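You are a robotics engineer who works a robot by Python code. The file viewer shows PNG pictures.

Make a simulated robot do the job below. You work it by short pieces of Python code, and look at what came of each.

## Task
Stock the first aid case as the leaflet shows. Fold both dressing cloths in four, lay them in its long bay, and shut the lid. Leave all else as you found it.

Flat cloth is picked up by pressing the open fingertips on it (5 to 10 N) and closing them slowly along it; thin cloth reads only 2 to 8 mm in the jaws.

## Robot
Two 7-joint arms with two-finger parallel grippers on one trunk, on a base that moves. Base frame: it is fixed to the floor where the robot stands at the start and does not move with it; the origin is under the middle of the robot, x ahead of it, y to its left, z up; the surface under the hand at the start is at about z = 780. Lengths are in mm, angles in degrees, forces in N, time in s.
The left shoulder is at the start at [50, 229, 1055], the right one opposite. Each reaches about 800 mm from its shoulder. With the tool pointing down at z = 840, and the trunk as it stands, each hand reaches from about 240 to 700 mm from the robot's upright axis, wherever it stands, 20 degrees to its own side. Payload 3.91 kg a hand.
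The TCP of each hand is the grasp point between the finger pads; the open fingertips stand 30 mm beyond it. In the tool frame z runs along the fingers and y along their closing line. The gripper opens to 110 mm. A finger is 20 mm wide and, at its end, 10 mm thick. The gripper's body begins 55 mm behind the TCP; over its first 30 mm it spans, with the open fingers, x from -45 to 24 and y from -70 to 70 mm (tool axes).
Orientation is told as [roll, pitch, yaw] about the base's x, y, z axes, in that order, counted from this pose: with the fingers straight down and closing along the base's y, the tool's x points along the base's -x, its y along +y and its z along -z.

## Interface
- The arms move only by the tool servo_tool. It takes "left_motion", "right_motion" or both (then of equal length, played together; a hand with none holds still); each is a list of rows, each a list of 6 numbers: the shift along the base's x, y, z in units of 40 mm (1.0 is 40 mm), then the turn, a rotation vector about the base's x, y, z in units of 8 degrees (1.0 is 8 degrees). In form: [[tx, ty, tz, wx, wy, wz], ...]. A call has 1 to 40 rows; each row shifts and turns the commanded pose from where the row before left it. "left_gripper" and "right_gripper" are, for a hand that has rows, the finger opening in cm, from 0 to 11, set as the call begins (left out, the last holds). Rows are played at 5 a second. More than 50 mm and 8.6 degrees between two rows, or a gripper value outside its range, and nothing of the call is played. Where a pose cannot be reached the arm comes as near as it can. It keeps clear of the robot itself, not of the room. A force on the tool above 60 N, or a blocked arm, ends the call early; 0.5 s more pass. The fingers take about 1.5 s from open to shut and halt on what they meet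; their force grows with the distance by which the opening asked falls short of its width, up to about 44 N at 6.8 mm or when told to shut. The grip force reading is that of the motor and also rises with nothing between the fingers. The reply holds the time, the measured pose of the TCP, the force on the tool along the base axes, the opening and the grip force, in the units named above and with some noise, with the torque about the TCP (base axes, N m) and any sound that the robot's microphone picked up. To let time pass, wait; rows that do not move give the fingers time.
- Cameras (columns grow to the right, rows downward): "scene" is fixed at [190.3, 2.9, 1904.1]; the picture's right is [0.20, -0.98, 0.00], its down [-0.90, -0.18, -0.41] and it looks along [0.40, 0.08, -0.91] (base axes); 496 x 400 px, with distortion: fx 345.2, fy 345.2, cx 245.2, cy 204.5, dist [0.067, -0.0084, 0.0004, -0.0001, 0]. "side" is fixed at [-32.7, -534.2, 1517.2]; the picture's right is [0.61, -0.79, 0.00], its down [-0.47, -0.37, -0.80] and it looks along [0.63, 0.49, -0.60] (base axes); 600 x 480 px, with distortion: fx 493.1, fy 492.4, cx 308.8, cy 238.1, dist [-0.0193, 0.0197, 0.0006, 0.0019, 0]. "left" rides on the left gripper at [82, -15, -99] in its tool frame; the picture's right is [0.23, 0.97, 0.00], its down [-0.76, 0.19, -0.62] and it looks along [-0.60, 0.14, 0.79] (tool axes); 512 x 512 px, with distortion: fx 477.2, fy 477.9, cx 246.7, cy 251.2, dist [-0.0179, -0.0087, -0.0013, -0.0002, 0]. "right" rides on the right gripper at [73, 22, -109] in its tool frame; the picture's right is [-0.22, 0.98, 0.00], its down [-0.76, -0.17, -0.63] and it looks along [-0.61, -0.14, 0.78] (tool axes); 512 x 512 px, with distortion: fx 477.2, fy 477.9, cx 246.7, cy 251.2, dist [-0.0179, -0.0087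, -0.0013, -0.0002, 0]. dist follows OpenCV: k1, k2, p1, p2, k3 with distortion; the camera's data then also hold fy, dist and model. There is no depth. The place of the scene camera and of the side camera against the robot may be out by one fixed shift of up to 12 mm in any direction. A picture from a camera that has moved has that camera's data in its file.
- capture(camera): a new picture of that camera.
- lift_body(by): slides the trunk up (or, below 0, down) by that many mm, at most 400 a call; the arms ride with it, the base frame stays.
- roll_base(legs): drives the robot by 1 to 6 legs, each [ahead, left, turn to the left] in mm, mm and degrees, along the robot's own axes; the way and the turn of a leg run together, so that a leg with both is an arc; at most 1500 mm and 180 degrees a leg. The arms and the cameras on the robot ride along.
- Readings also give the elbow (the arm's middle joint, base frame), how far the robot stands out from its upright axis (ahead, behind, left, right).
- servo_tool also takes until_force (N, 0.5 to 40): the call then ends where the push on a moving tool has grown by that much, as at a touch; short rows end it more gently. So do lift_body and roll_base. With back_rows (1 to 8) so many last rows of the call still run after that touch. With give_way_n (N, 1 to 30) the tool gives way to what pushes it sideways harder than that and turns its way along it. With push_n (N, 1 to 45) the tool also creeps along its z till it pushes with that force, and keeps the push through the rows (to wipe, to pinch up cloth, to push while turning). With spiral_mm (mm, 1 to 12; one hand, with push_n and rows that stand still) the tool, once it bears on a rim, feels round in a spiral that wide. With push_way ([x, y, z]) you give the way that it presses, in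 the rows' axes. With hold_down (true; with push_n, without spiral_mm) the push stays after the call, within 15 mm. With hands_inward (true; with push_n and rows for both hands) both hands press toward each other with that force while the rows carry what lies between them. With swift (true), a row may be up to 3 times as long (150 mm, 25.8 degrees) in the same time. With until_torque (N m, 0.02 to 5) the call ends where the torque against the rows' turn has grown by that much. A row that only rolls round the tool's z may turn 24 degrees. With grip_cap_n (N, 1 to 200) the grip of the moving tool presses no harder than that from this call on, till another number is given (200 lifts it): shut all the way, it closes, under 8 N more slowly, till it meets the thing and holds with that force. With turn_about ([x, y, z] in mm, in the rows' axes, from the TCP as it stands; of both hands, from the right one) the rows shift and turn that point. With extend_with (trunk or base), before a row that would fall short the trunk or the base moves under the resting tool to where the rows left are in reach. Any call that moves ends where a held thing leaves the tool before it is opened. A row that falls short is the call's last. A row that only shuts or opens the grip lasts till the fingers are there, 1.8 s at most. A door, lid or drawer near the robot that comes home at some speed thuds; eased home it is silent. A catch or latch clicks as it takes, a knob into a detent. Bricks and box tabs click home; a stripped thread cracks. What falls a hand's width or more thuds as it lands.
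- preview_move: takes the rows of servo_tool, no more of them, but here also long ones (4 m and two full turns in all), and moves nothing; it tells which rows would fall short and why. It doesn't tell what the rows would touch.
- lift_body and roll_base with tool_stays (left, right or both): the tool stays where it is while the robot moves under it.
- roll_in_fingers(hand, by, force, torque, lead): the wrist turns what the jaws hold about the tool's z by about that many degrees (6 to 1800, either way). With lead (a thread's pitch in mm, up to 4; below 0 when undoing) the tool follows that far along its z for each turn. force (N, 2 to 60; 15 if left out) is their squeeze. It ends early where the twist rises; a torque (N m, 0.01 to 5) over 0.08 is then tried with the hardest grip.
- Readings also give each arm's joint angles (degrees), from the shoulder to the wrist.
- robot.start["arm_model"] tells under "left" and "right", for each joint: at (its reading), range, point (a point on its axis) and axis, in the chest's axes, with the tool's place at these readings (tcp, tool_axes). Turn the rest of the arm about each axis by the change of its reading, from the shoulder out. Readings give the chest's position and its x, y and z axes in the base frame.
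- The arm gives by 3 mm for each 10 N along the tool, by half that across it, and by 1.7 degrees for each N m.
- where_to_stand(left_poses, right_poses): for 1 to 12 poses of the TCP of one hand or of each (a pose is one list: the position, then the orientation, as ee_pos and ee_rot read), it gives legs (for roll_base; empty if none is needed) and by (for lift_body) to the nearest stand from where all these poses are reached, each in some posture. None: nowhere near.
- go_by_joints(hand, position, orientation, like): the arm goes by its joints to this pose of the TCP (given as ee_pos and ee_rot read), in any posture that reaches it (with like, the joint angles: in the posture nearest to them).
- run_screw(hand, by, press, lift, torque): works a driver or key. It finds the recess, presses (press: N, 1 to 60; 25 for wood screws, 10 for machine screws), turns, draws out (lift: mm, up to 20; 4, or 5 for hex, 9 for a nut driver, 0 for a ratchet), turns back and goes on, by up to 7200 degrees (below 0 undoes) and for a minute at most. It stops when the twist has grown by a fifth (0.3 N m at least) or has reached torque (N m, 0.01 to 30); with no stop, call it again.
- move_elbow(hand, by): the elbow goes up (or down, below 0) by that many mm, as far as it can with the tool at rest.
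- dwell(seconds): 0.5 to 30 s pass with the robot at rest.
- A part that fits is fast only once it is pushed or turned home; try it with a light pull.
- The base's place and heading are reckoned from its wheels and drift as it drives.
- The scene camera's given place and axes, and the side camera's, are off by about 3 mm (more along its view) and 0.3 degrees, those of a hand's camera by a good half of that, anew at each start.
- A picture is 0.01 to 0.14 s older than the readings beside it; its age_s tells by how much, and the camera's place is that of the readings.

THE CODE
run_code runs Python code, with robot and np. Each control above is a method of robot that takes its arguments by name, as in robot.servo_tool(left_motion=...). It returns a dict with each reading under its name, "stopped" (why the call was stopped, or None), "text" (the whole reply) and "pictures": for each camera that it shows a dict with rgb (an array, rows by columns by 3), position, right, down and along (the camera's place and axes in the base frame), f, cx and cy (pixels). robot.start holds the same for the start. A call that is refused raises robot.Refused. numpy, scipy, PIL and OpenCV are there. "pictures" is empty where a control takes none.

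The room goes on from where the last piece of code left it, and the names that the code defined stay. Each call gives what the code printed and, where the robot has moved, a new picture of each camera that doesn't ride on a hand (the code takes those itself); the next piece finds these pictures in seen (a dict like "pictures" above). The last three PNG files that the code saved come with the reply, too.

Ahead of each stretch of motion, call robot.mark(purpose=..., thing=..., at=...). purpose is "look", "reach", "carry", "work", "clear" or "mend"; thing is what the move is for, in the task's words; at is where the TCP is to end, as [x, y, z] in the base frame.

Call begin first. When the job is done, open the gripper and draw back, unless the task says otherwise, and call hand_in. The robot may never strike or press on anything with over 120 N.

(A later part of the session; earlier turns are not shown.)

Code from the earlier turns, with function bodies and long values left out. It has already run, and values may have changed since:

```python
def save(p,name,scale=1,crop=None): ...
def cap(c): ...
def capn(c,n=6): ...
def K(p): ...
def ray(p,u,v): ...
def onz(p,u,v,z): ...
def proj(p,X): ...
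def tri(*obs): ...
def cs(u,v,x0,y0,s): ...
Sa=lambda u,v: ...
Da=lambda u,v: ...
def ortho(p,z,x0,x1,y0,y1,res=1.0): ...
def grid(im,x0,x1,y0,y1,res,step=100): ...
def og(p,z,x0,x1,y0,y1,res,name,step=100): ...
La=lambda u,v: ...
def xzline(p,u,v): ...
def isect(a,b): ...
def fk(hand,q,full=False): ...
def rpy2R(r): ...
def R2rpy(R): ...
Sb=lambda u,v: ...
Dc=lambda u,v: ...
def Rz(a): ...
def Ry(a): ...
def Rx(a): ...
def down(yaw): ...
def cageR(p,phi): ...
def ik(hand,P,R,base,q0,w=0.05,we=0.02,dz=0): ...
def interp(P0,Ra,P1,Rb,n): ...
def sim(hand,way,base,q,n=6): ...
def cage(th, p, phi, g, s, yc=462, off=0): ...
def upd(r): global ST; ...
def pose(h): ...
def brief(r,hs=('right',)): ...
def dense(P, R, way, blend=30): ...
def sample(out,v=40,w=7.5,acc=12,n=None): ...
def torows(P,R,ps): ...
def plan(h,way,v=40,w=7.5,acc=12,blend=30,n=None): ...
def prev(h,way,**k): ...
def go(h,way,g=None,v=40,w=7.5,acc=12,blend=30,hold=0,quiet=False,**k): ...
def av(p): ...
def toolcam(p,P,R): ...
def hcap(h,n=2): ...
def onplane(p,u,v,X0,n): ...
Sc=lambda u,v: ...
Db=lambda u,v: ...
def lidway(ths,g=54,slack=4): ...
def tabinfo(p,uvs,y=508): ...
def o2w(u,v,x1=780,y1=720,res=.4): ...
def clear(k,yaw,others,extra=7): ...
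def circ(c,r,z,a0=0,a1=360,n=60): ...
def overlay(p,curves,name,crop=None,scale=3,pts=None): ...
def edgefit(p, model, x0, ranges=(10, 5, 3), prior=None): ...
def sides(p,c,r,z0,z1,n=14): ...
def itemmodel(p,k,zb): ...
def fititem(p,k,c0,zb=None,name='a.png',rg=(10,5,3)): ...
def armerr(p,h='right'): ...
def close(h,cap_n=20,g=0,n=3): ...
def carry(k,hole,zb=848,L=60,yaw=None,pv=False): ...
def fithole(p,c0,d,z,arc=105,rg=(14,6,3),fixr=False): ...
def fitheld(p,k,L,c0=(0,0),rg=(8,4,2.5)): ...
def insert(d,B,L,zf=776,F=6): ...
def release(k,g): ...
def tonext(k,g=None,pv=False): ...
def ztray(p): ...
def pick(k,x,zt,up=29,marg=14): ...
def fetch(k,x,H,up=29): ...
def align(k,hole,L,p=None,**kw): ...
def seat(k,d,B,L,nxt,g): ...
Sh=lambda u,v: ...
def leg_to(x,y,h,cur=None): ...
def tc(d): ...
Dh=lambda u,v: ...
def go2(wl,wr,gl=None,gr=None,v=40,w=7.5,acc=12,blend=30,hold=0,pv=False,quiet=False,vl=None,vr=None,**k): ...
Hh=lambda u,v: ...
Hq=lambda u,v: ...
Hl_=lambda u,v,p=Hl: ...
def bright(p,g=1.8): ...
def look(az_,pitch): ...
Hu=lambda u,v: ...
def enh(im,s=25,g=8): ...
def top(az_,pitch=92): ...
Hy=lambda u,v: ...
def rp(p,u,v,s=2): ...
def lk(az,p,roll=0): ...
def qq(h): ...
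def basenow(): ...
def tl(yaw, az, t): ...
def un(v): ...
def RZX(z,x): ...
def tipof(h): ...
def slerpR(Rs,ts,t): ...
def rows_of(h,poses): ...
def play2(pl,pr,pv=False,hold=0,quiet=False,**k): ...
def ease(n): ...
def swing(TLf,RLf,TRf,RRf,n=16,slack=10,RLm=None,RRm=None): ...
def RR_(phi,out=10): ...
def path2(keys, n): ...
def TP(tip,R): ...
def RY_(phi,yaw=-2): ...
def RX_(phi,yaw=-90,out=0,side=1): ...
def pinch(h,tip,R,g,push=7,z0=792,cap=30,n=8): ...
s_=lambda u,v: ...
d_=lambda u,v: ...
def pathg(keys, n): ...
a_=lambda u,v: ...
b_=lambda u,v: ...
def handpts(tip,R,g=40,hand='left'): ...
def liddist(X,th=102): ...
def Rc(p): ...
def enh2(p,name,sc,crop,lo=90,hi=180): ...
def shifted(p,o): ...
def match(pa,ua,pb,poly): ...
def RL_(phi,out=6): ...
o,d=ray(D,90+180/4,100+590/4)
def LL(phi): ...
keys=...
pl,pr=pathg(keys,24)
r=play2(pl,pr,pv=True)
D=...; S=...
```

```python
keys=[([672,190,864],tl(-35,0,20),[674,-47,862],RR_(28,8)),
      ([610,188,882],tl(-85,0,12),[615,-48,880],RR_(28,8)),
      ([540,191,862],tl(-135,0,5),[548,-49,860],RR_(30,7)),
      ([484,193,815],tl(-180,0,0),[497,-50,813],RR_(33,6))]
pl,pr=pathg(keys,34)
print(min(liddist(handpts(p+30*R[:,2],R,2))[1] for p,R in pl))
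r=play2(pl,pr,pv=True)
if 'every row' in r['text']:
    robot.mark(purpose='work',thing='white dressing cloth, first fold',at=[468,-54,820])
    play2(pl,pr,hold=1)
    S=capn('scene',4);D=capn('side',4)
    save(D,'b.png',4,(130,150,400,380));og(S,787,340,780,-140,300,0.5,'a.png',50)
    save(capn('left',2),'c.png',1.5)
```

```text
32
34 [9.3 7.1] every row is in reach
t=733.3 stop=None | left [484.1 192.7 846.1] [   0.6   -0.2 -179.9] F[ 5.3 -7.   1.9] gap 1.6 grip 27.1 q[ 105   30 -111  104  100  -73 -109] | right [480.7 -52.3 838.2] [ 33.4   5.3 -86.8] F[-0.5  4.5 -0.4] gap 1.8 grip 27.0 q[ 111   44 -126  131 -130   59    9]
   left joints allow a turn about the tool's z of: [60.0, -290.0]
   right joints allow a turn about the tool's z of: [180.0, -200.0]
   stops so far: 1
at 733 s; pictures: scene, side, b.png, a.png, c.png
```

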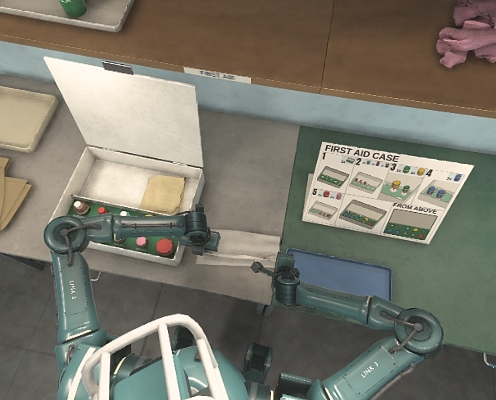

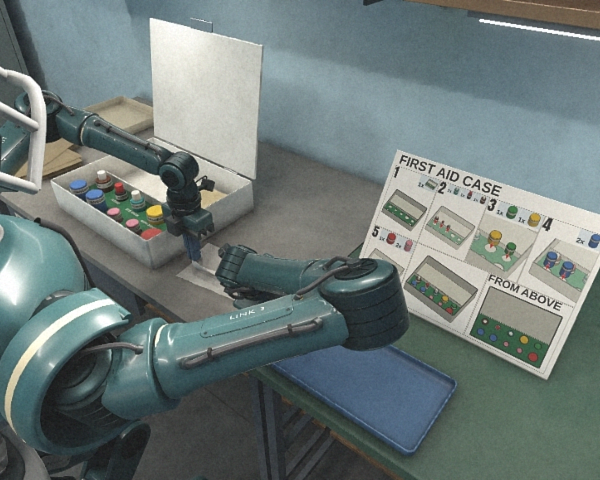

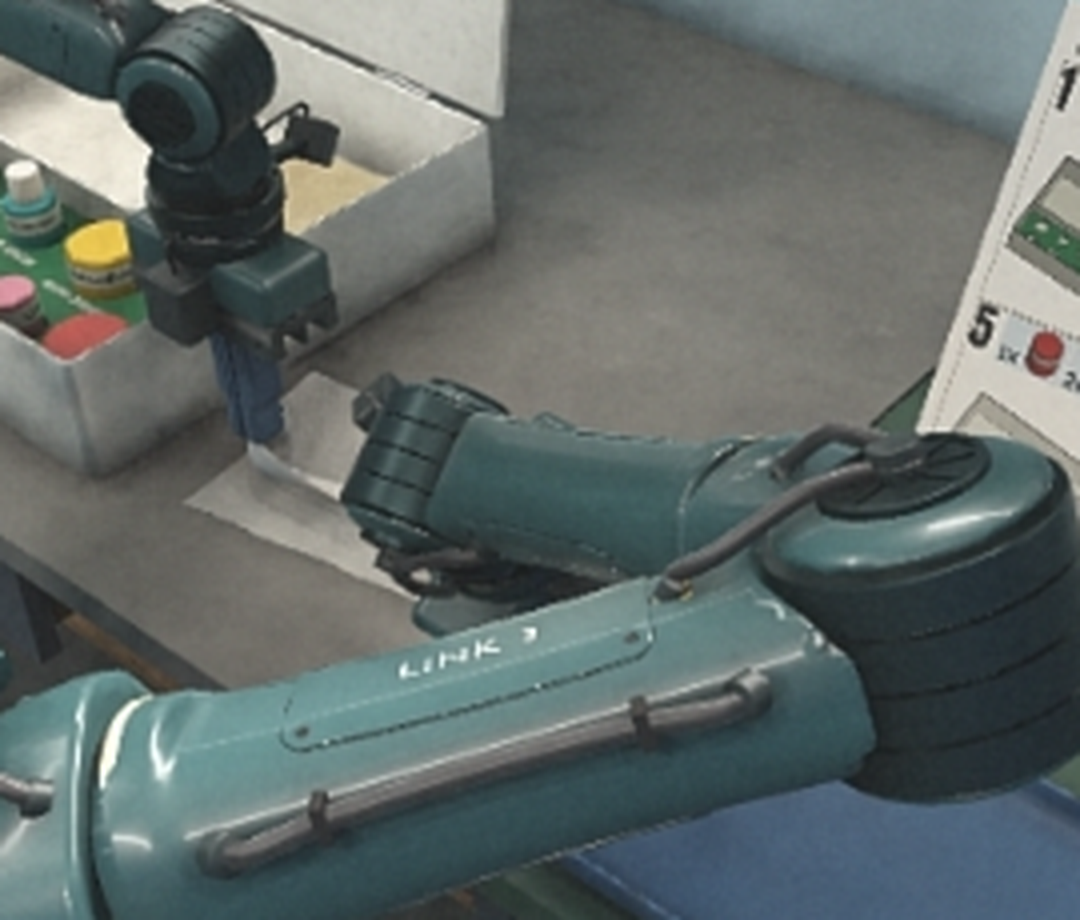

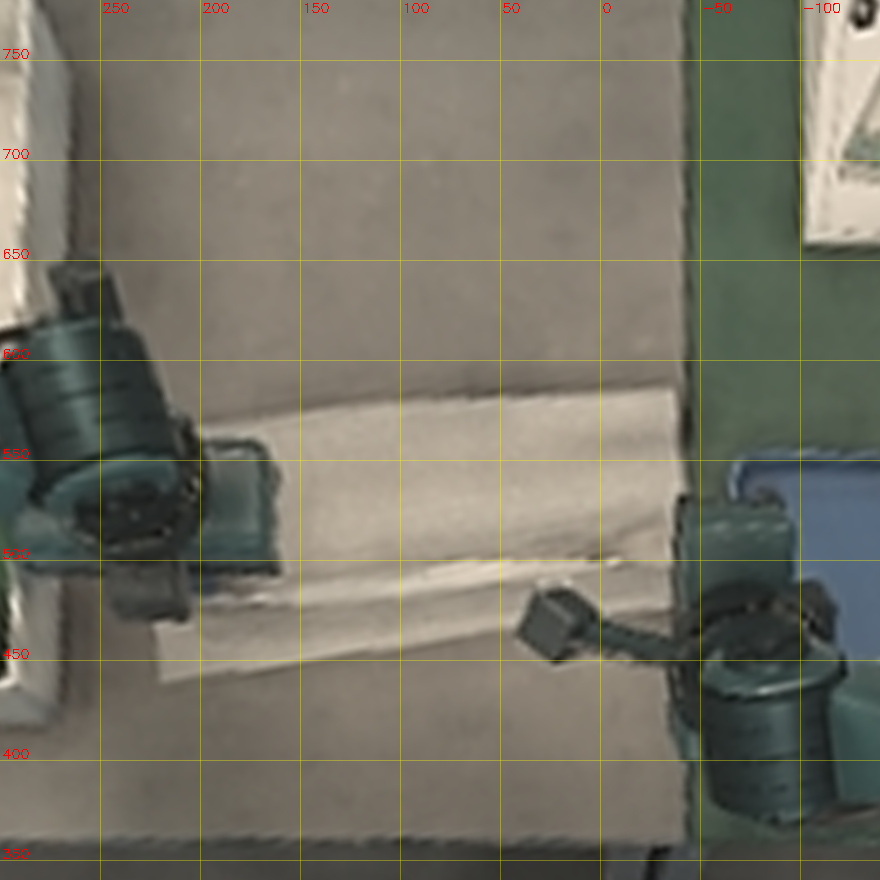

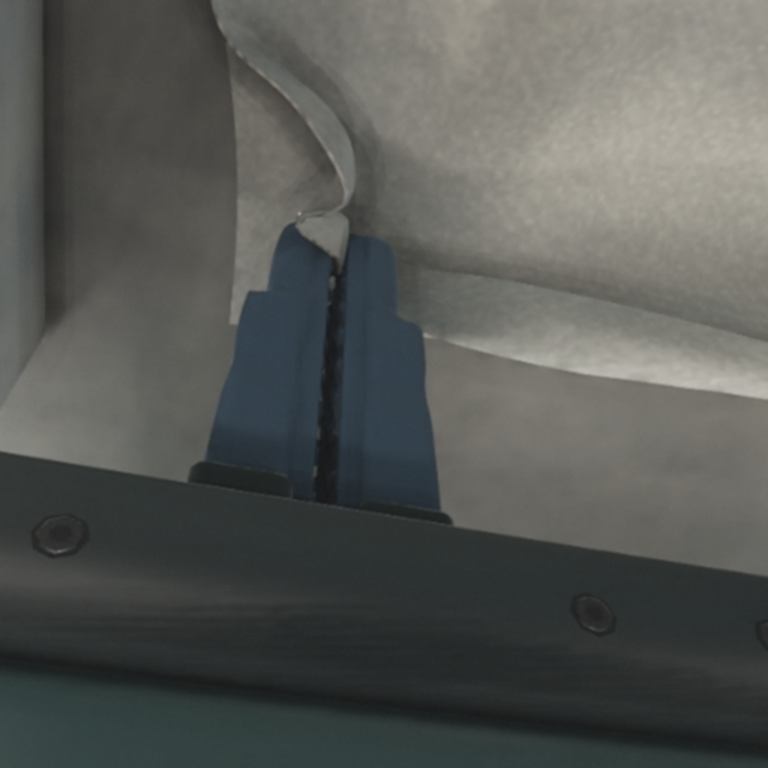

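```python
Rr=capn('right',3);save(Rr,'c.png',2)
S=capn('scene',8);og(S,787,400,640,-100,260,0.33,'a.png',20)
og(Rr,782,400,660,-120,100,0.3,'b.png',20)
print(tipof('left'),tipof('right'))
```

```text
[484.  192.4 816.1] [497.1 -49.1 813.3]
at 733 s; pictures: c.png, a.png, b.png
```

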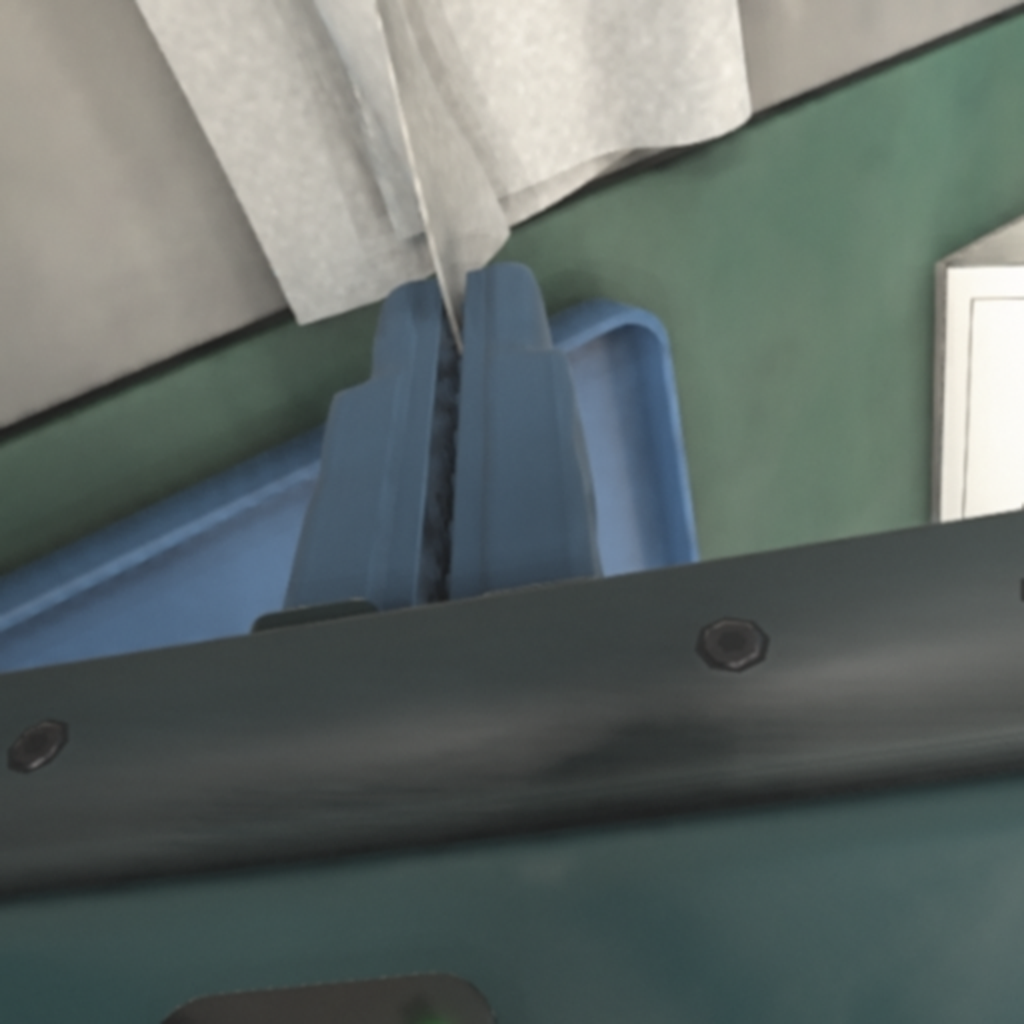

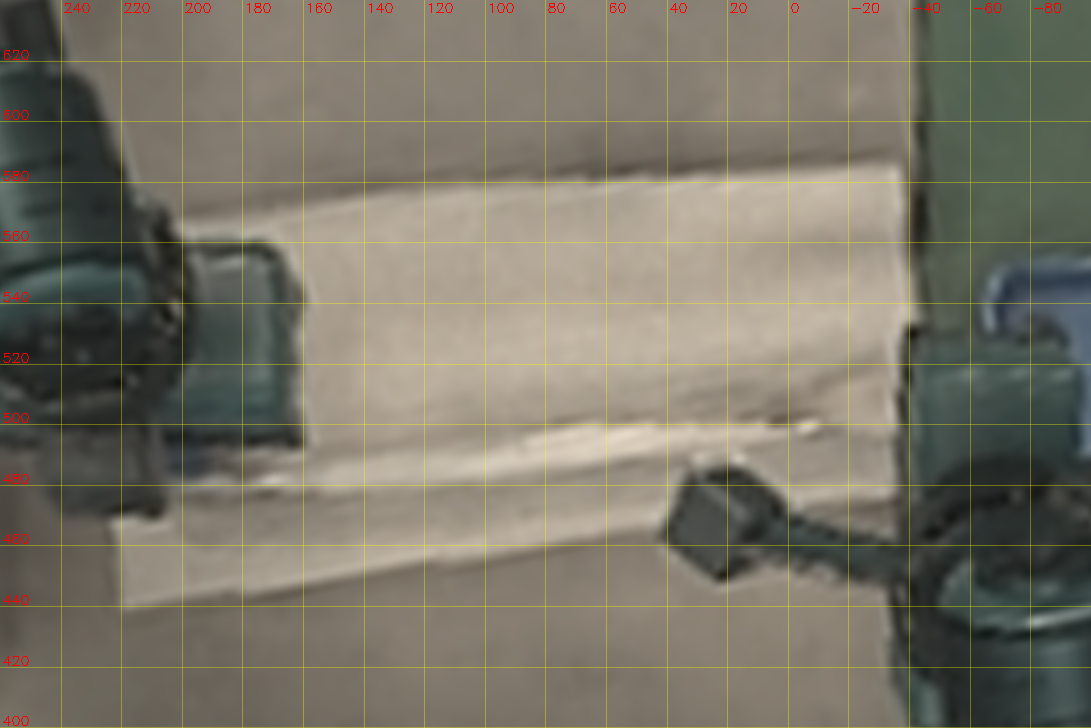

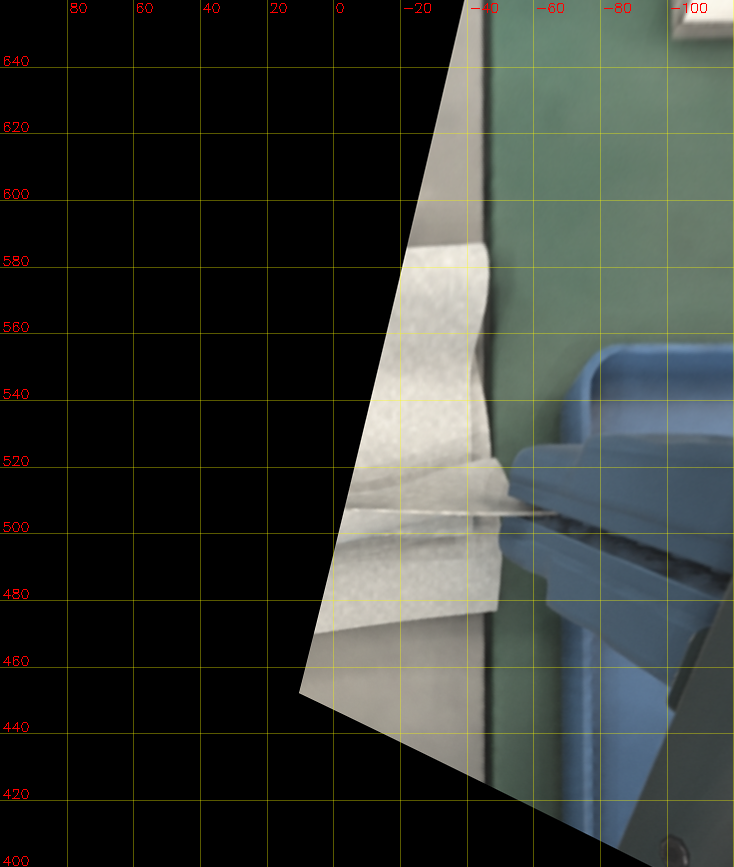

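```python
keys=[([515,186,856],tl(-170,0,0),[540,-46,858],RR_(26,8)),
      ([570,186,890],tl(-150,0,4),[600,-45,896],RR_(14,8)),
      ([596,186,888],tl(-140,0,6),[634,-44,890],RR_(14,8))]
pl,pr=pathg(keys,16)
r=play2(pl,pr,pv=True)
if 'every row' in r['text']:
    robot.mark(purpose='mend',thing='white dressing cloth, first fold',at=list(pr[-1][0]))
    play2(pl,pr,hold=1)
    S=capn('scene',4);D=capn('side',4)
    save(D,'b.png',4,(130,150,400,380));og(S,787,380,720,-110,270,0.4,'a.png',20)
    save(capn('right',2),'c.png',1.5)
```

```text
16 [14.5  3.6] every row is in reach
t=737.4 stop=None | left [592.8 186.6 916.5] [   3.2    4.9 -139.6] F[ 4.1 -2.5  1.5] gap 1.6 grip 26.7 q[ 109   20 -110   79  105  -78  -84] | right [626.6 -49.4 918.5] [ 14.    7.6 -88.1] F[-0.2  0.  -0.3] gap 1.8 grip 26.9 q[ 111   30 -114   82  -74   65  -44]
   left joints allow a turn about the tool's z of: [80.0, -270.0]
   right joints allow a turn about the tool's z of: [230.0, -130.0]
   stops so far: 1
at 737 s; pictures: scene, side, b.png, a.png, c.png
```

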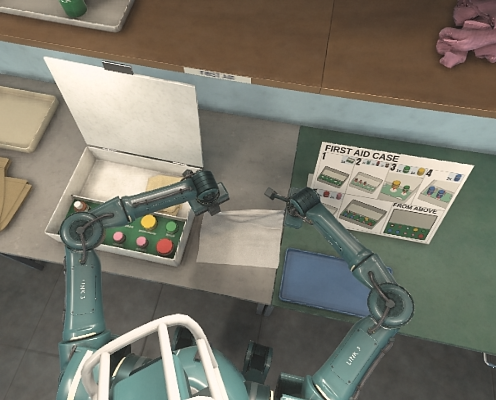

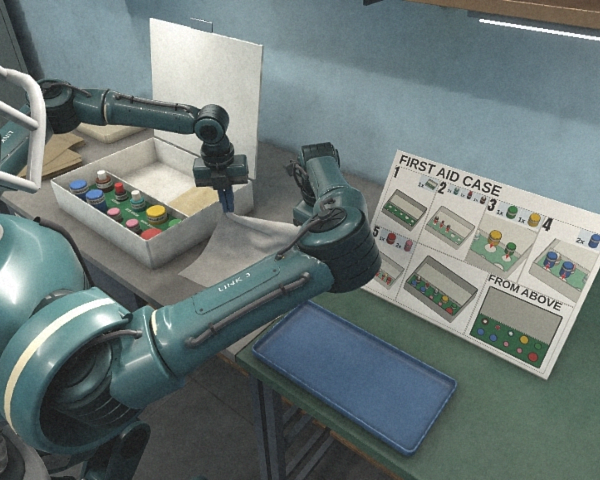

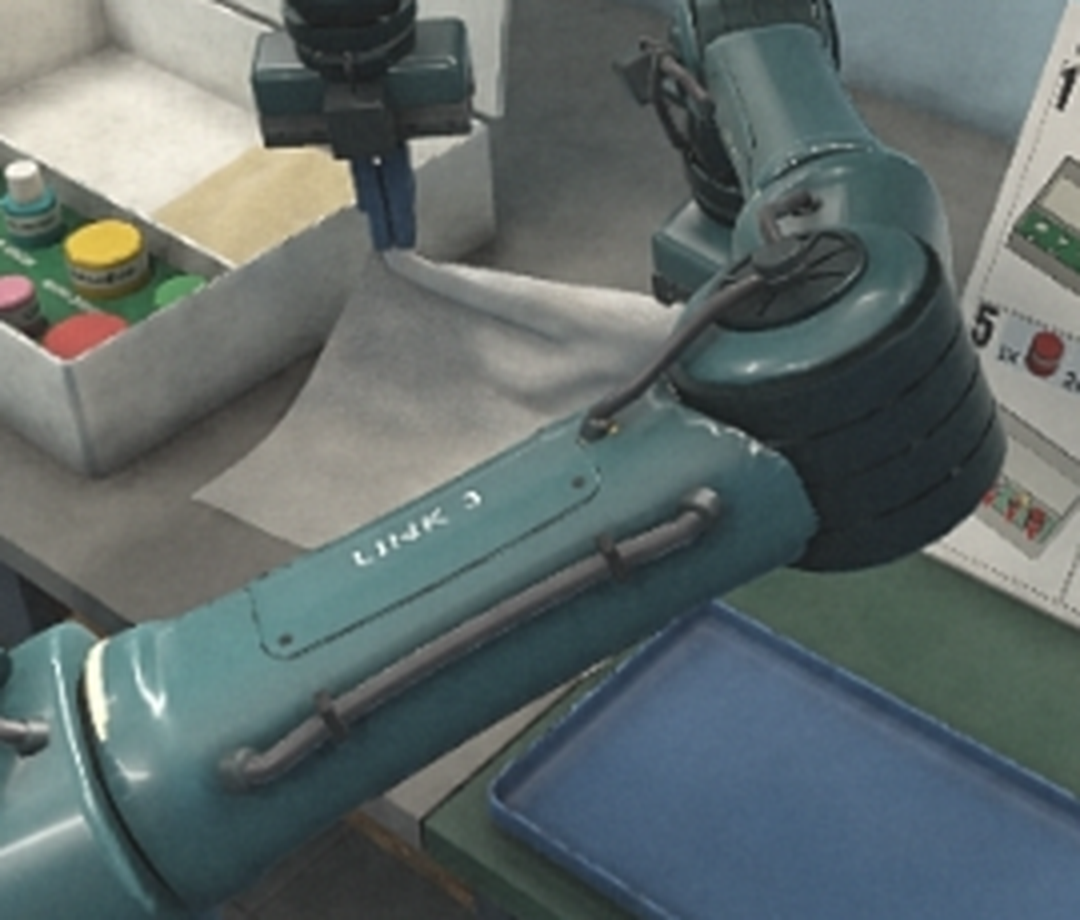

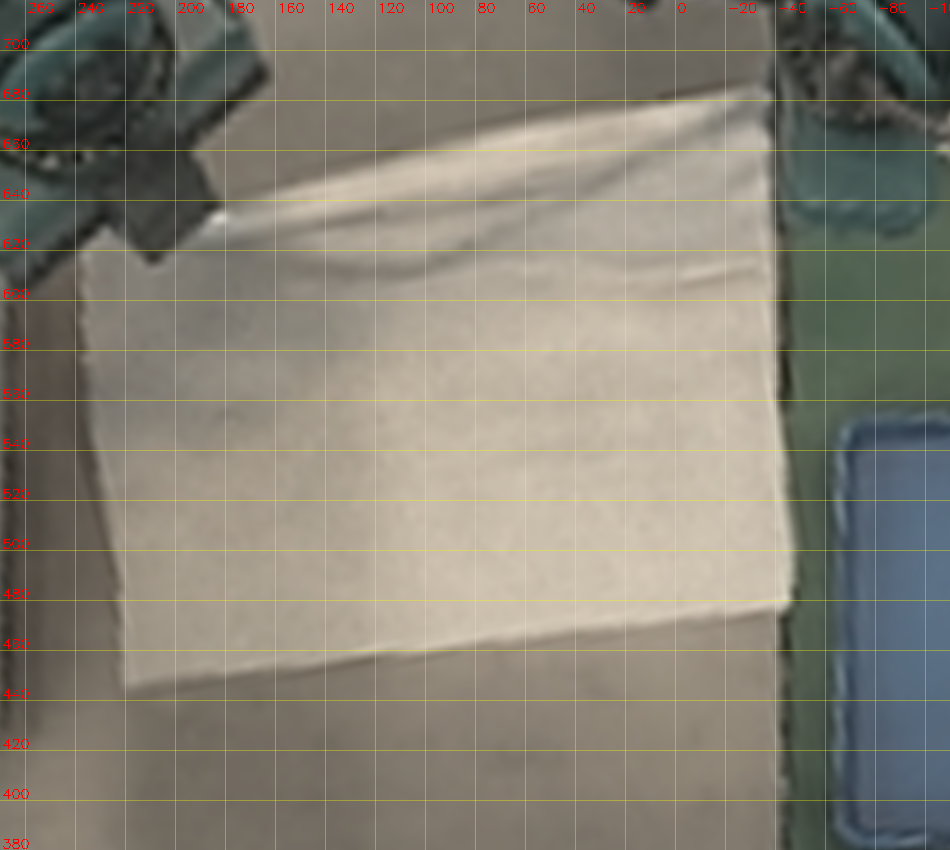

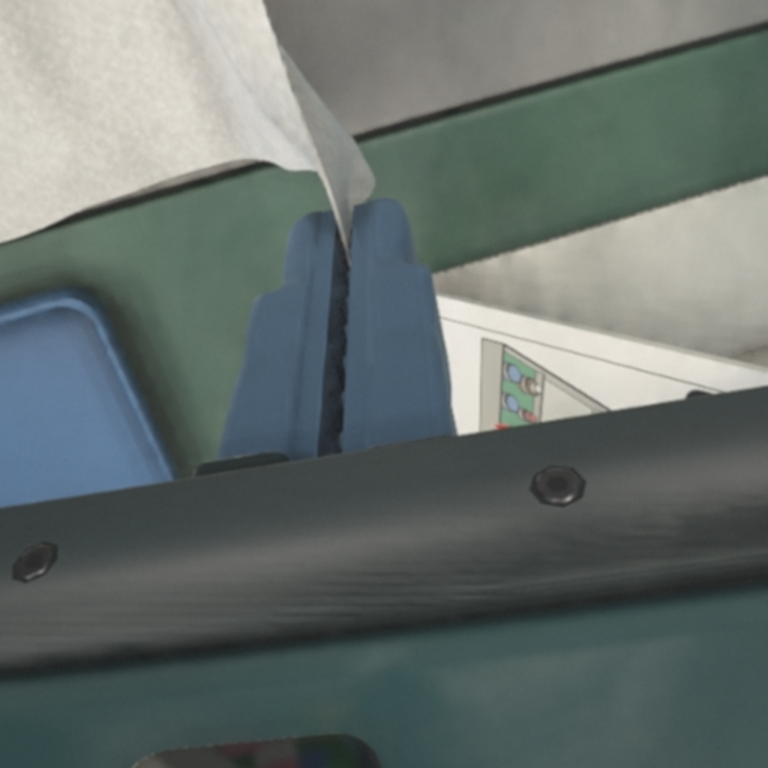

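```python
hL,hR=448,480
keys=[([hL+104,189,868],tl(-150,0,3),[hR+108,-42,868],RR_(22,8)),
      ([hL+58,190,840],tl(-165,0,0),[hR+64,-42,840],RR_(28,8)),
      ([hL+27,191,810],tl(-173,0,0),[hR+32,-42,809],Rz(6)@RR_(33,7))]
pl,pr=pathg(keys,16)
print(min(liddist(handpts(p+30*R[:,2],R,2))[1] for p,R in pl))
r=play2(pl,pr,pv=True)
if 'every row' in r['text']:
    robot.mark(purpose='work',thing='white dressing cloth, first fold',at=[484,-46,820])
    play2(pl,pr,hold=1)
    S=capn('scene',6);og(S,787,400,660,-100,260,0.33,'a.png',20)
    save(capn('left',2),'b.png',1.5)
    Rr=capn('right',2);save(Rr,'c.png',1.5)
```

```text
27
16 [11.9  3.3] every row is in reach
t=741.0 stop=None | left [475.2 191.4 840.7] [  -0.1    0.  -173.2] F[ 4.8 -3.2  1.8] gap 1.6 grip 26.7 q[ 105   29 -112  106   99  -73 -100] | right [496.6 -47.1 833.5] [ 33.1   5.8 -80.2] F[-0.4  1.   0.1] gap 1.8 grip 26.8 q[ 110   45 -126  127 -128   52   -1]
   left joints allow a turn about the tool's z of: [70.0, -290.0]
   right joints allow a turn about the tool's z of: [190.0, -190.0]
   stops so far: 1
at 741 s; pictures: scene, side, a.png, b.png, c.png
```

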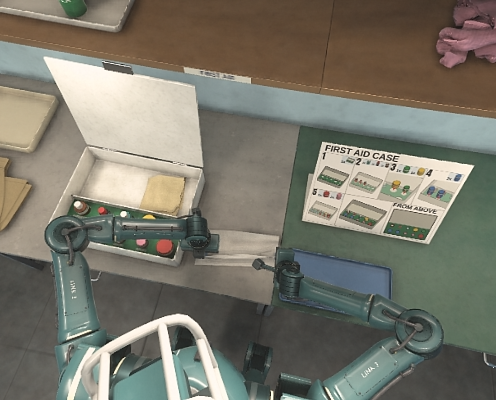

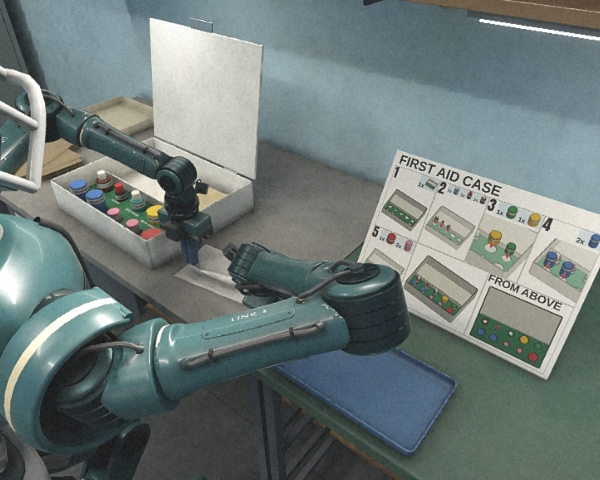

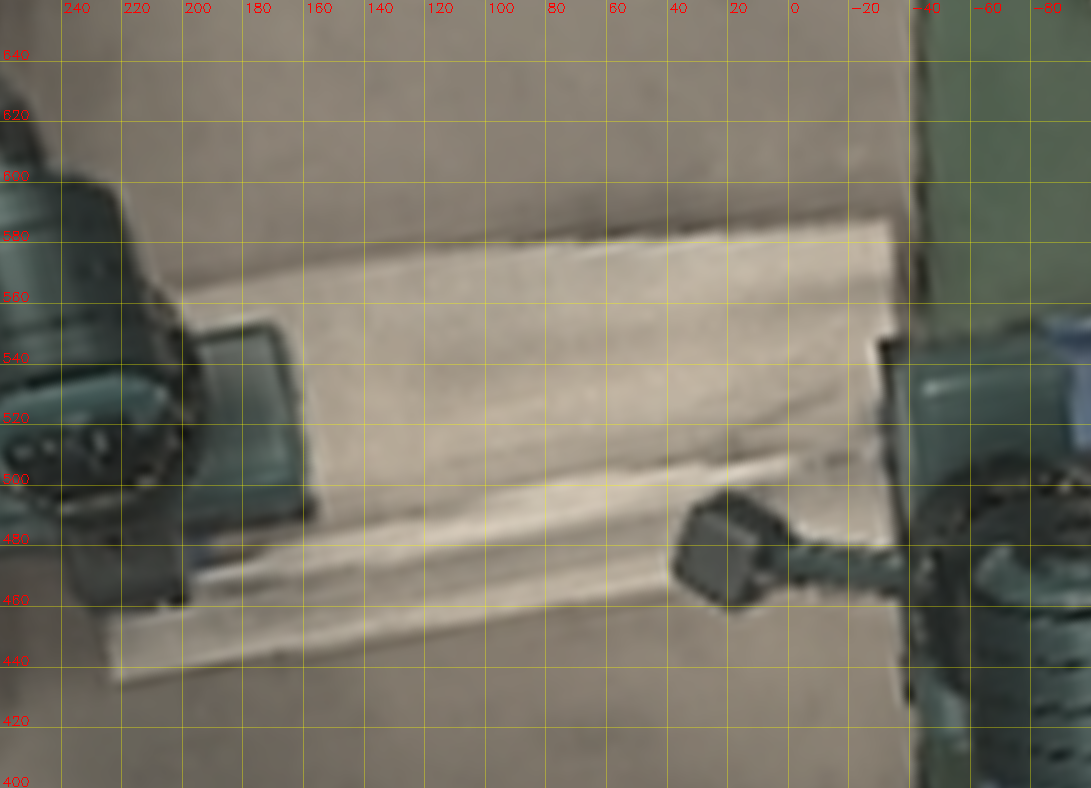

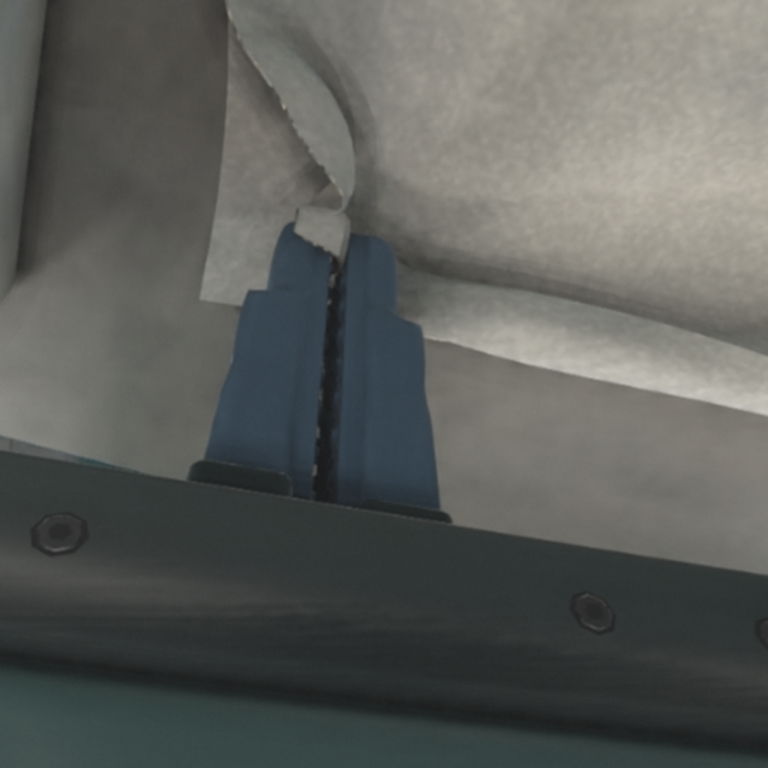

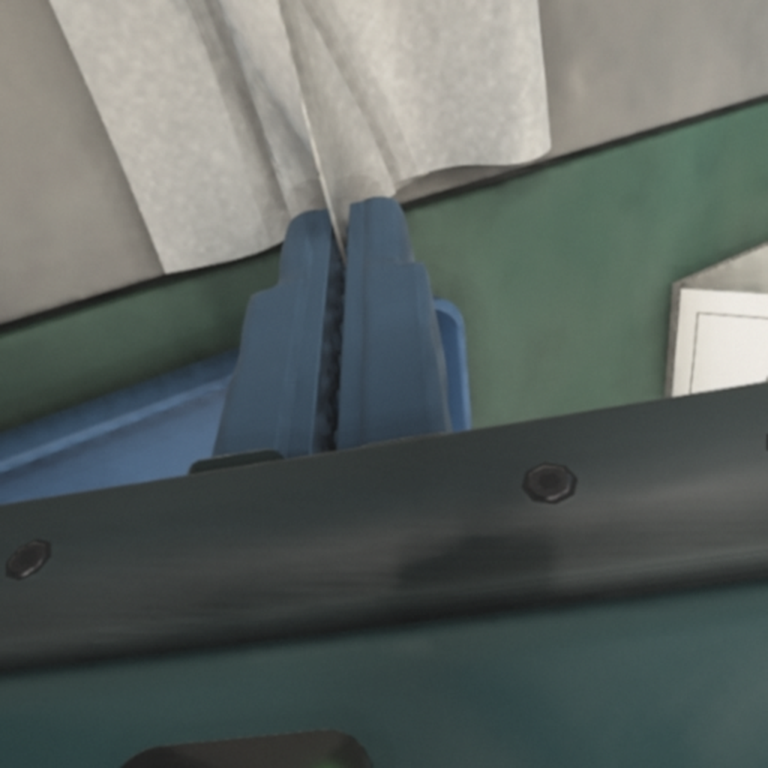

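```python
keys=[([455,192,802],tl(-173,0,0),[482,-42,802],Rz(6)@RR_(35,7))]
pl,pr=pathg(keys,7)
print(min(liddist(handpts(p+30*R[:,2],R,2))[1] for p,R in pl))
play2(pl,pr,hold=1)
S=capn('scene',6);og(S,787,400,660,-100,260,0.33,'a.png',20)
save(capn('left',2),'b.png',1.5)
Rr=capn('right',2);save(Rr,'c.png',1.5)
```

```text
19
t=742.9 stop=None | left [455.  192.  832.3] [  -0.1    0.  -173.1] F[ 5.1 -3.   2.2] gap 1.6 grip 26.2 q[ 106   30 -114  111   98  -71  -96] | right [465.2 -47.7 826.5] [ 35.2   6.  -80. ] F[-0.2  0.9  0. ] gap 1.8 grip 26.3 q[ 107   48 -126  134 -137   57    6]
   left joints allow a turn about the tool's z of: [70.0, -280.0]
   right joints allow a turn about the tool's z of: [240.0, -190.0]
   stops so far: 1
at 743 s; pictures: scene, side, a.png, b.png, c.png
```

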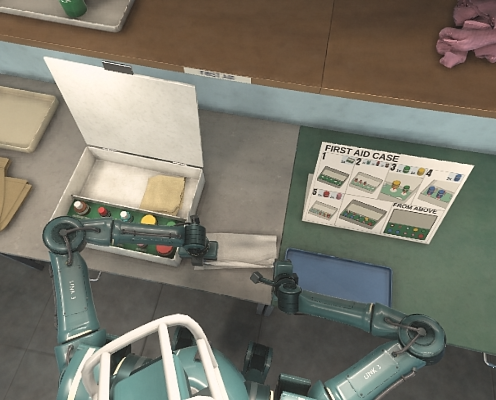

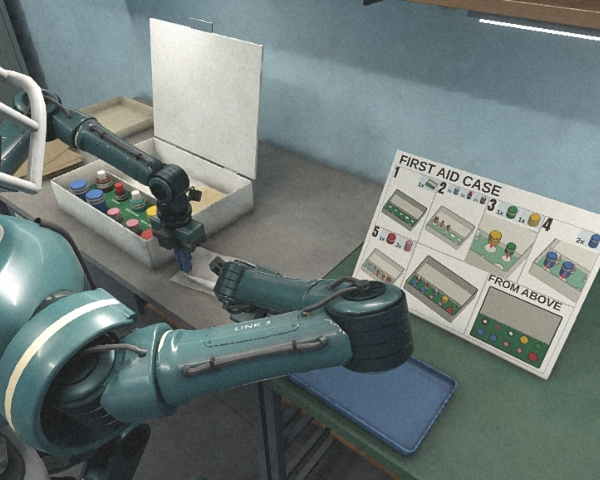

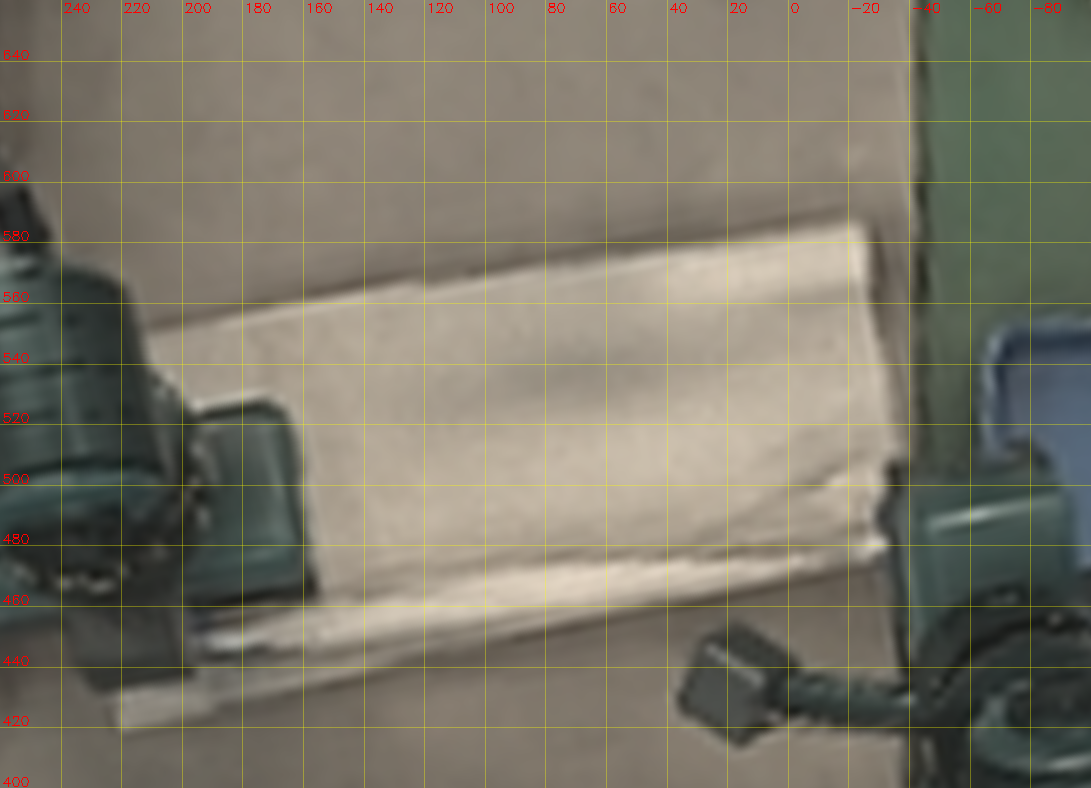

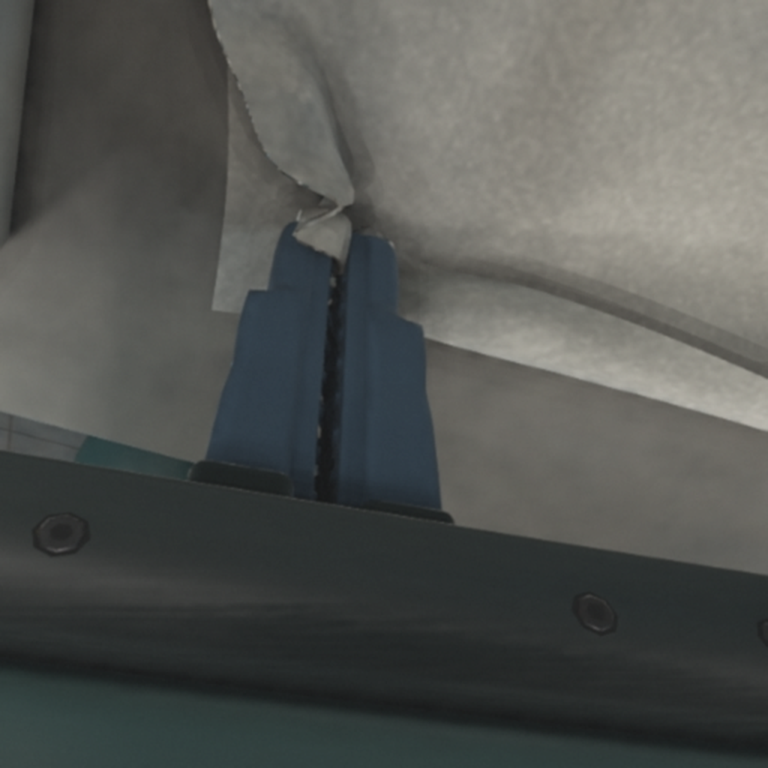

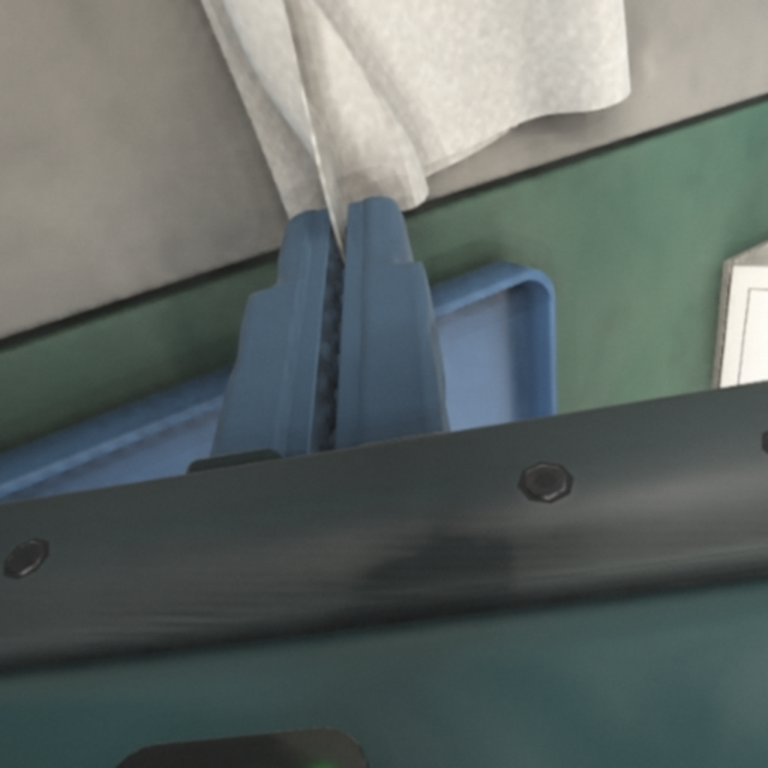

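```python
pl,pr=pathg([([454,195,797],tl(-173,0,0),[488,-41,796],Rz(6)@RR_(35,7))],3)
play2(pl,pr,quiet=True)
robot.mark(purpose='clear',thing='white dressing cloth',at=[400,-110,900])
r=upd(robot.servo_tool(left_motion=[[0]*6]*2,right_motion=[[0]*6]*2,left_gripper=2.2,right_gripper=1.4))
save(capn('left',2),'b.png',1.5)
RLq=tl(-173,0,0);RRq=Rz(6)@RR_(35,7)
wl=[TP([446,214,797],RLq)+(6,),TP([438,232,800],RLq)+(8,),TP([436,228,870],RLq)]
wr=[TP([466,-44,800],RRq)+(8,),TP([440,-60,830],RRq)+(15,),TP([415,-130,905],RR_(30,10))]
go2(wl,wr,vl=12,vr=20)
S=capn('scene',6);og(S,787,380,640,-100,260,0.33,'a.png',20)
D=capn('side',4);save(D,'c.png',7,(150,215,310,345))
```

```text
t=746.3 stop=None | left [437.5 231.3 846.3] [   0.     0.  -173.2] F[ 5.1 -2.   1.6] gap 21.8 grip 0.1 q[ 108   38 -114  118   97  -72  -98] | right [426.8 -66.6 855. ] [ 35.2   5.6 -79.9] F[ 0.  -0.1  0. ] gap 13.8 grip 0.0 q[ 110   57 -123  144 -134   62    2]
   right hand out of reach, approached as far as the arm can: row 5 (row 5: joint 4 at its end (1 is at the shoulder); short by 21.0 mm and 1.0 degrees)
   left joints allow a turn about the tool's z of: [70.0, -280.0]
   right joints allow a turn about the tool's z of: [190.0, -190.0]
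   stops so far: 1
at 746 s; pictures: scene, side, b.png, a.png, c.png
```

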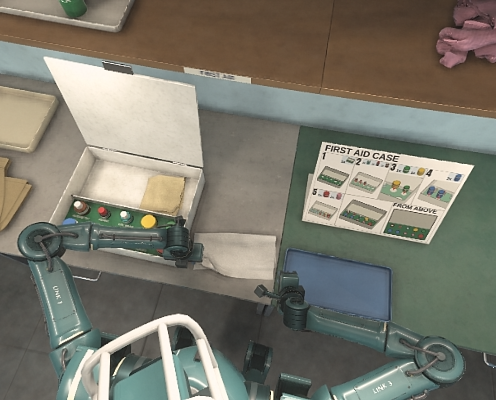

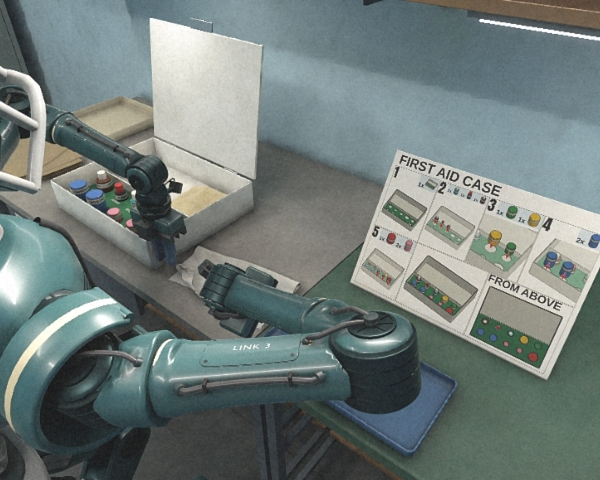

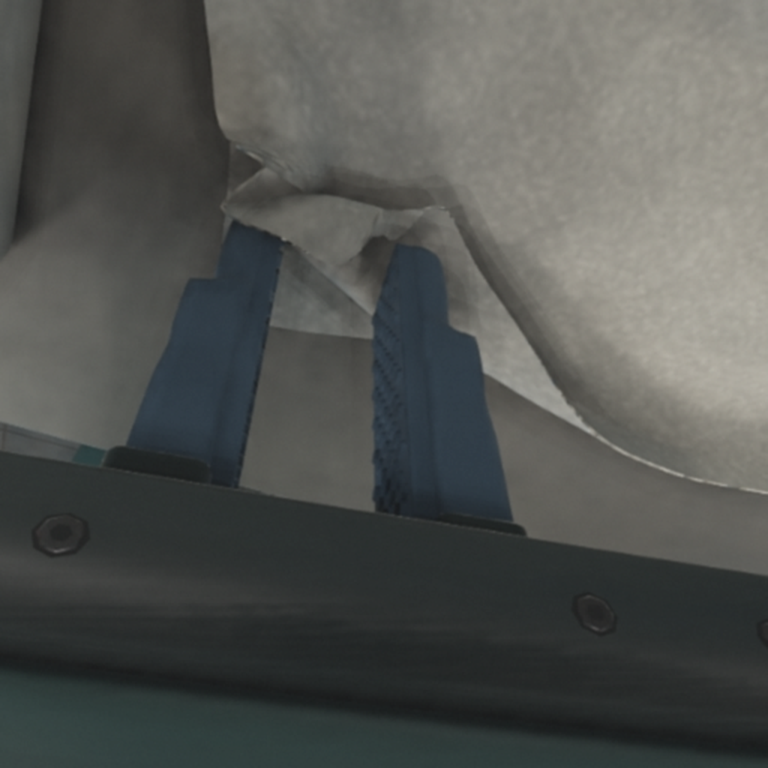

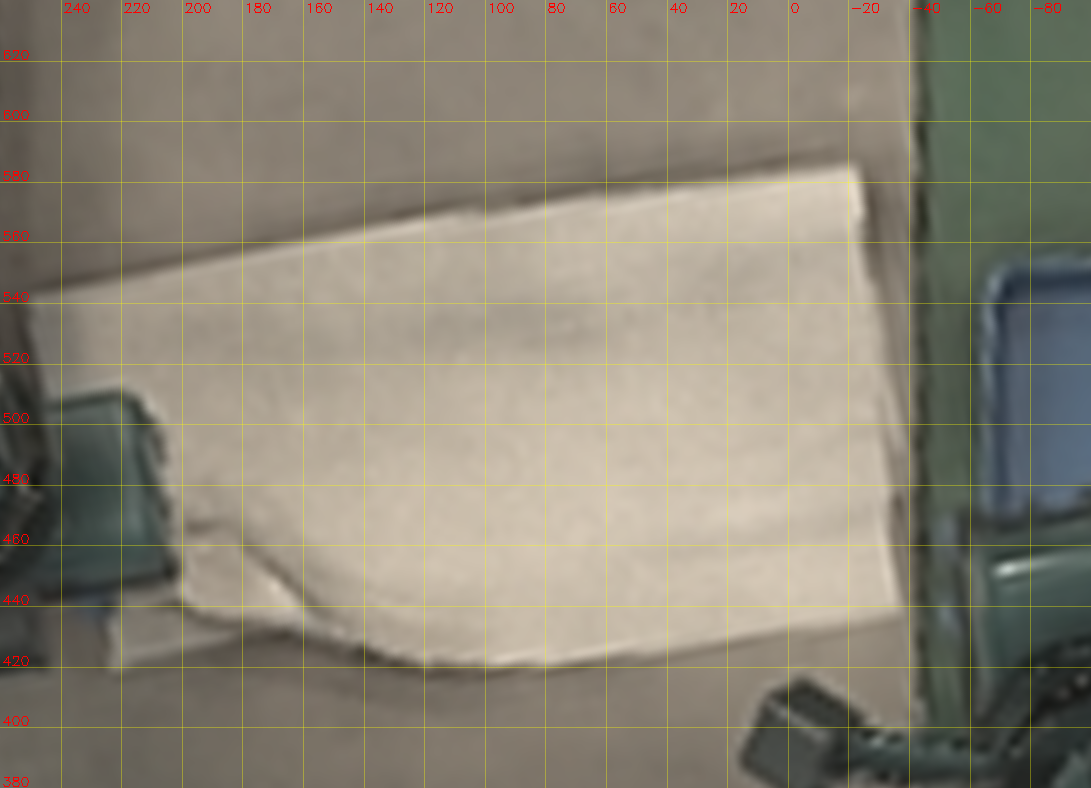

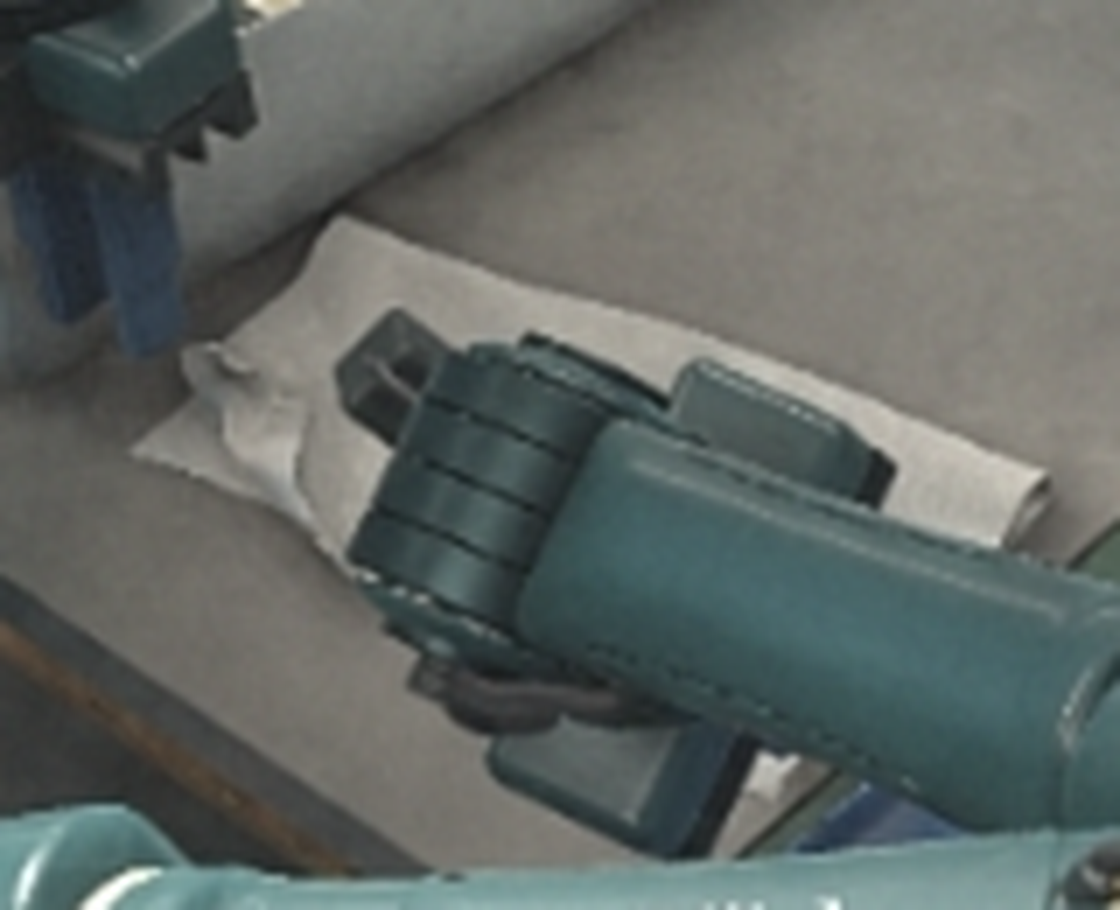

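```python
L=capn('left',3);save(L,'a.png',2)
og(L,786,380,520,120,280,0.18,'b.png',20)
save(capn('right',2),'c.png',1.5)
print(tipof('left'),tipof('right'))
```

```text
[437.5 231.3 816.3] [443.4 -61.2 830.6]
at 746 s; pictures: a.png, b.png, c.png
```

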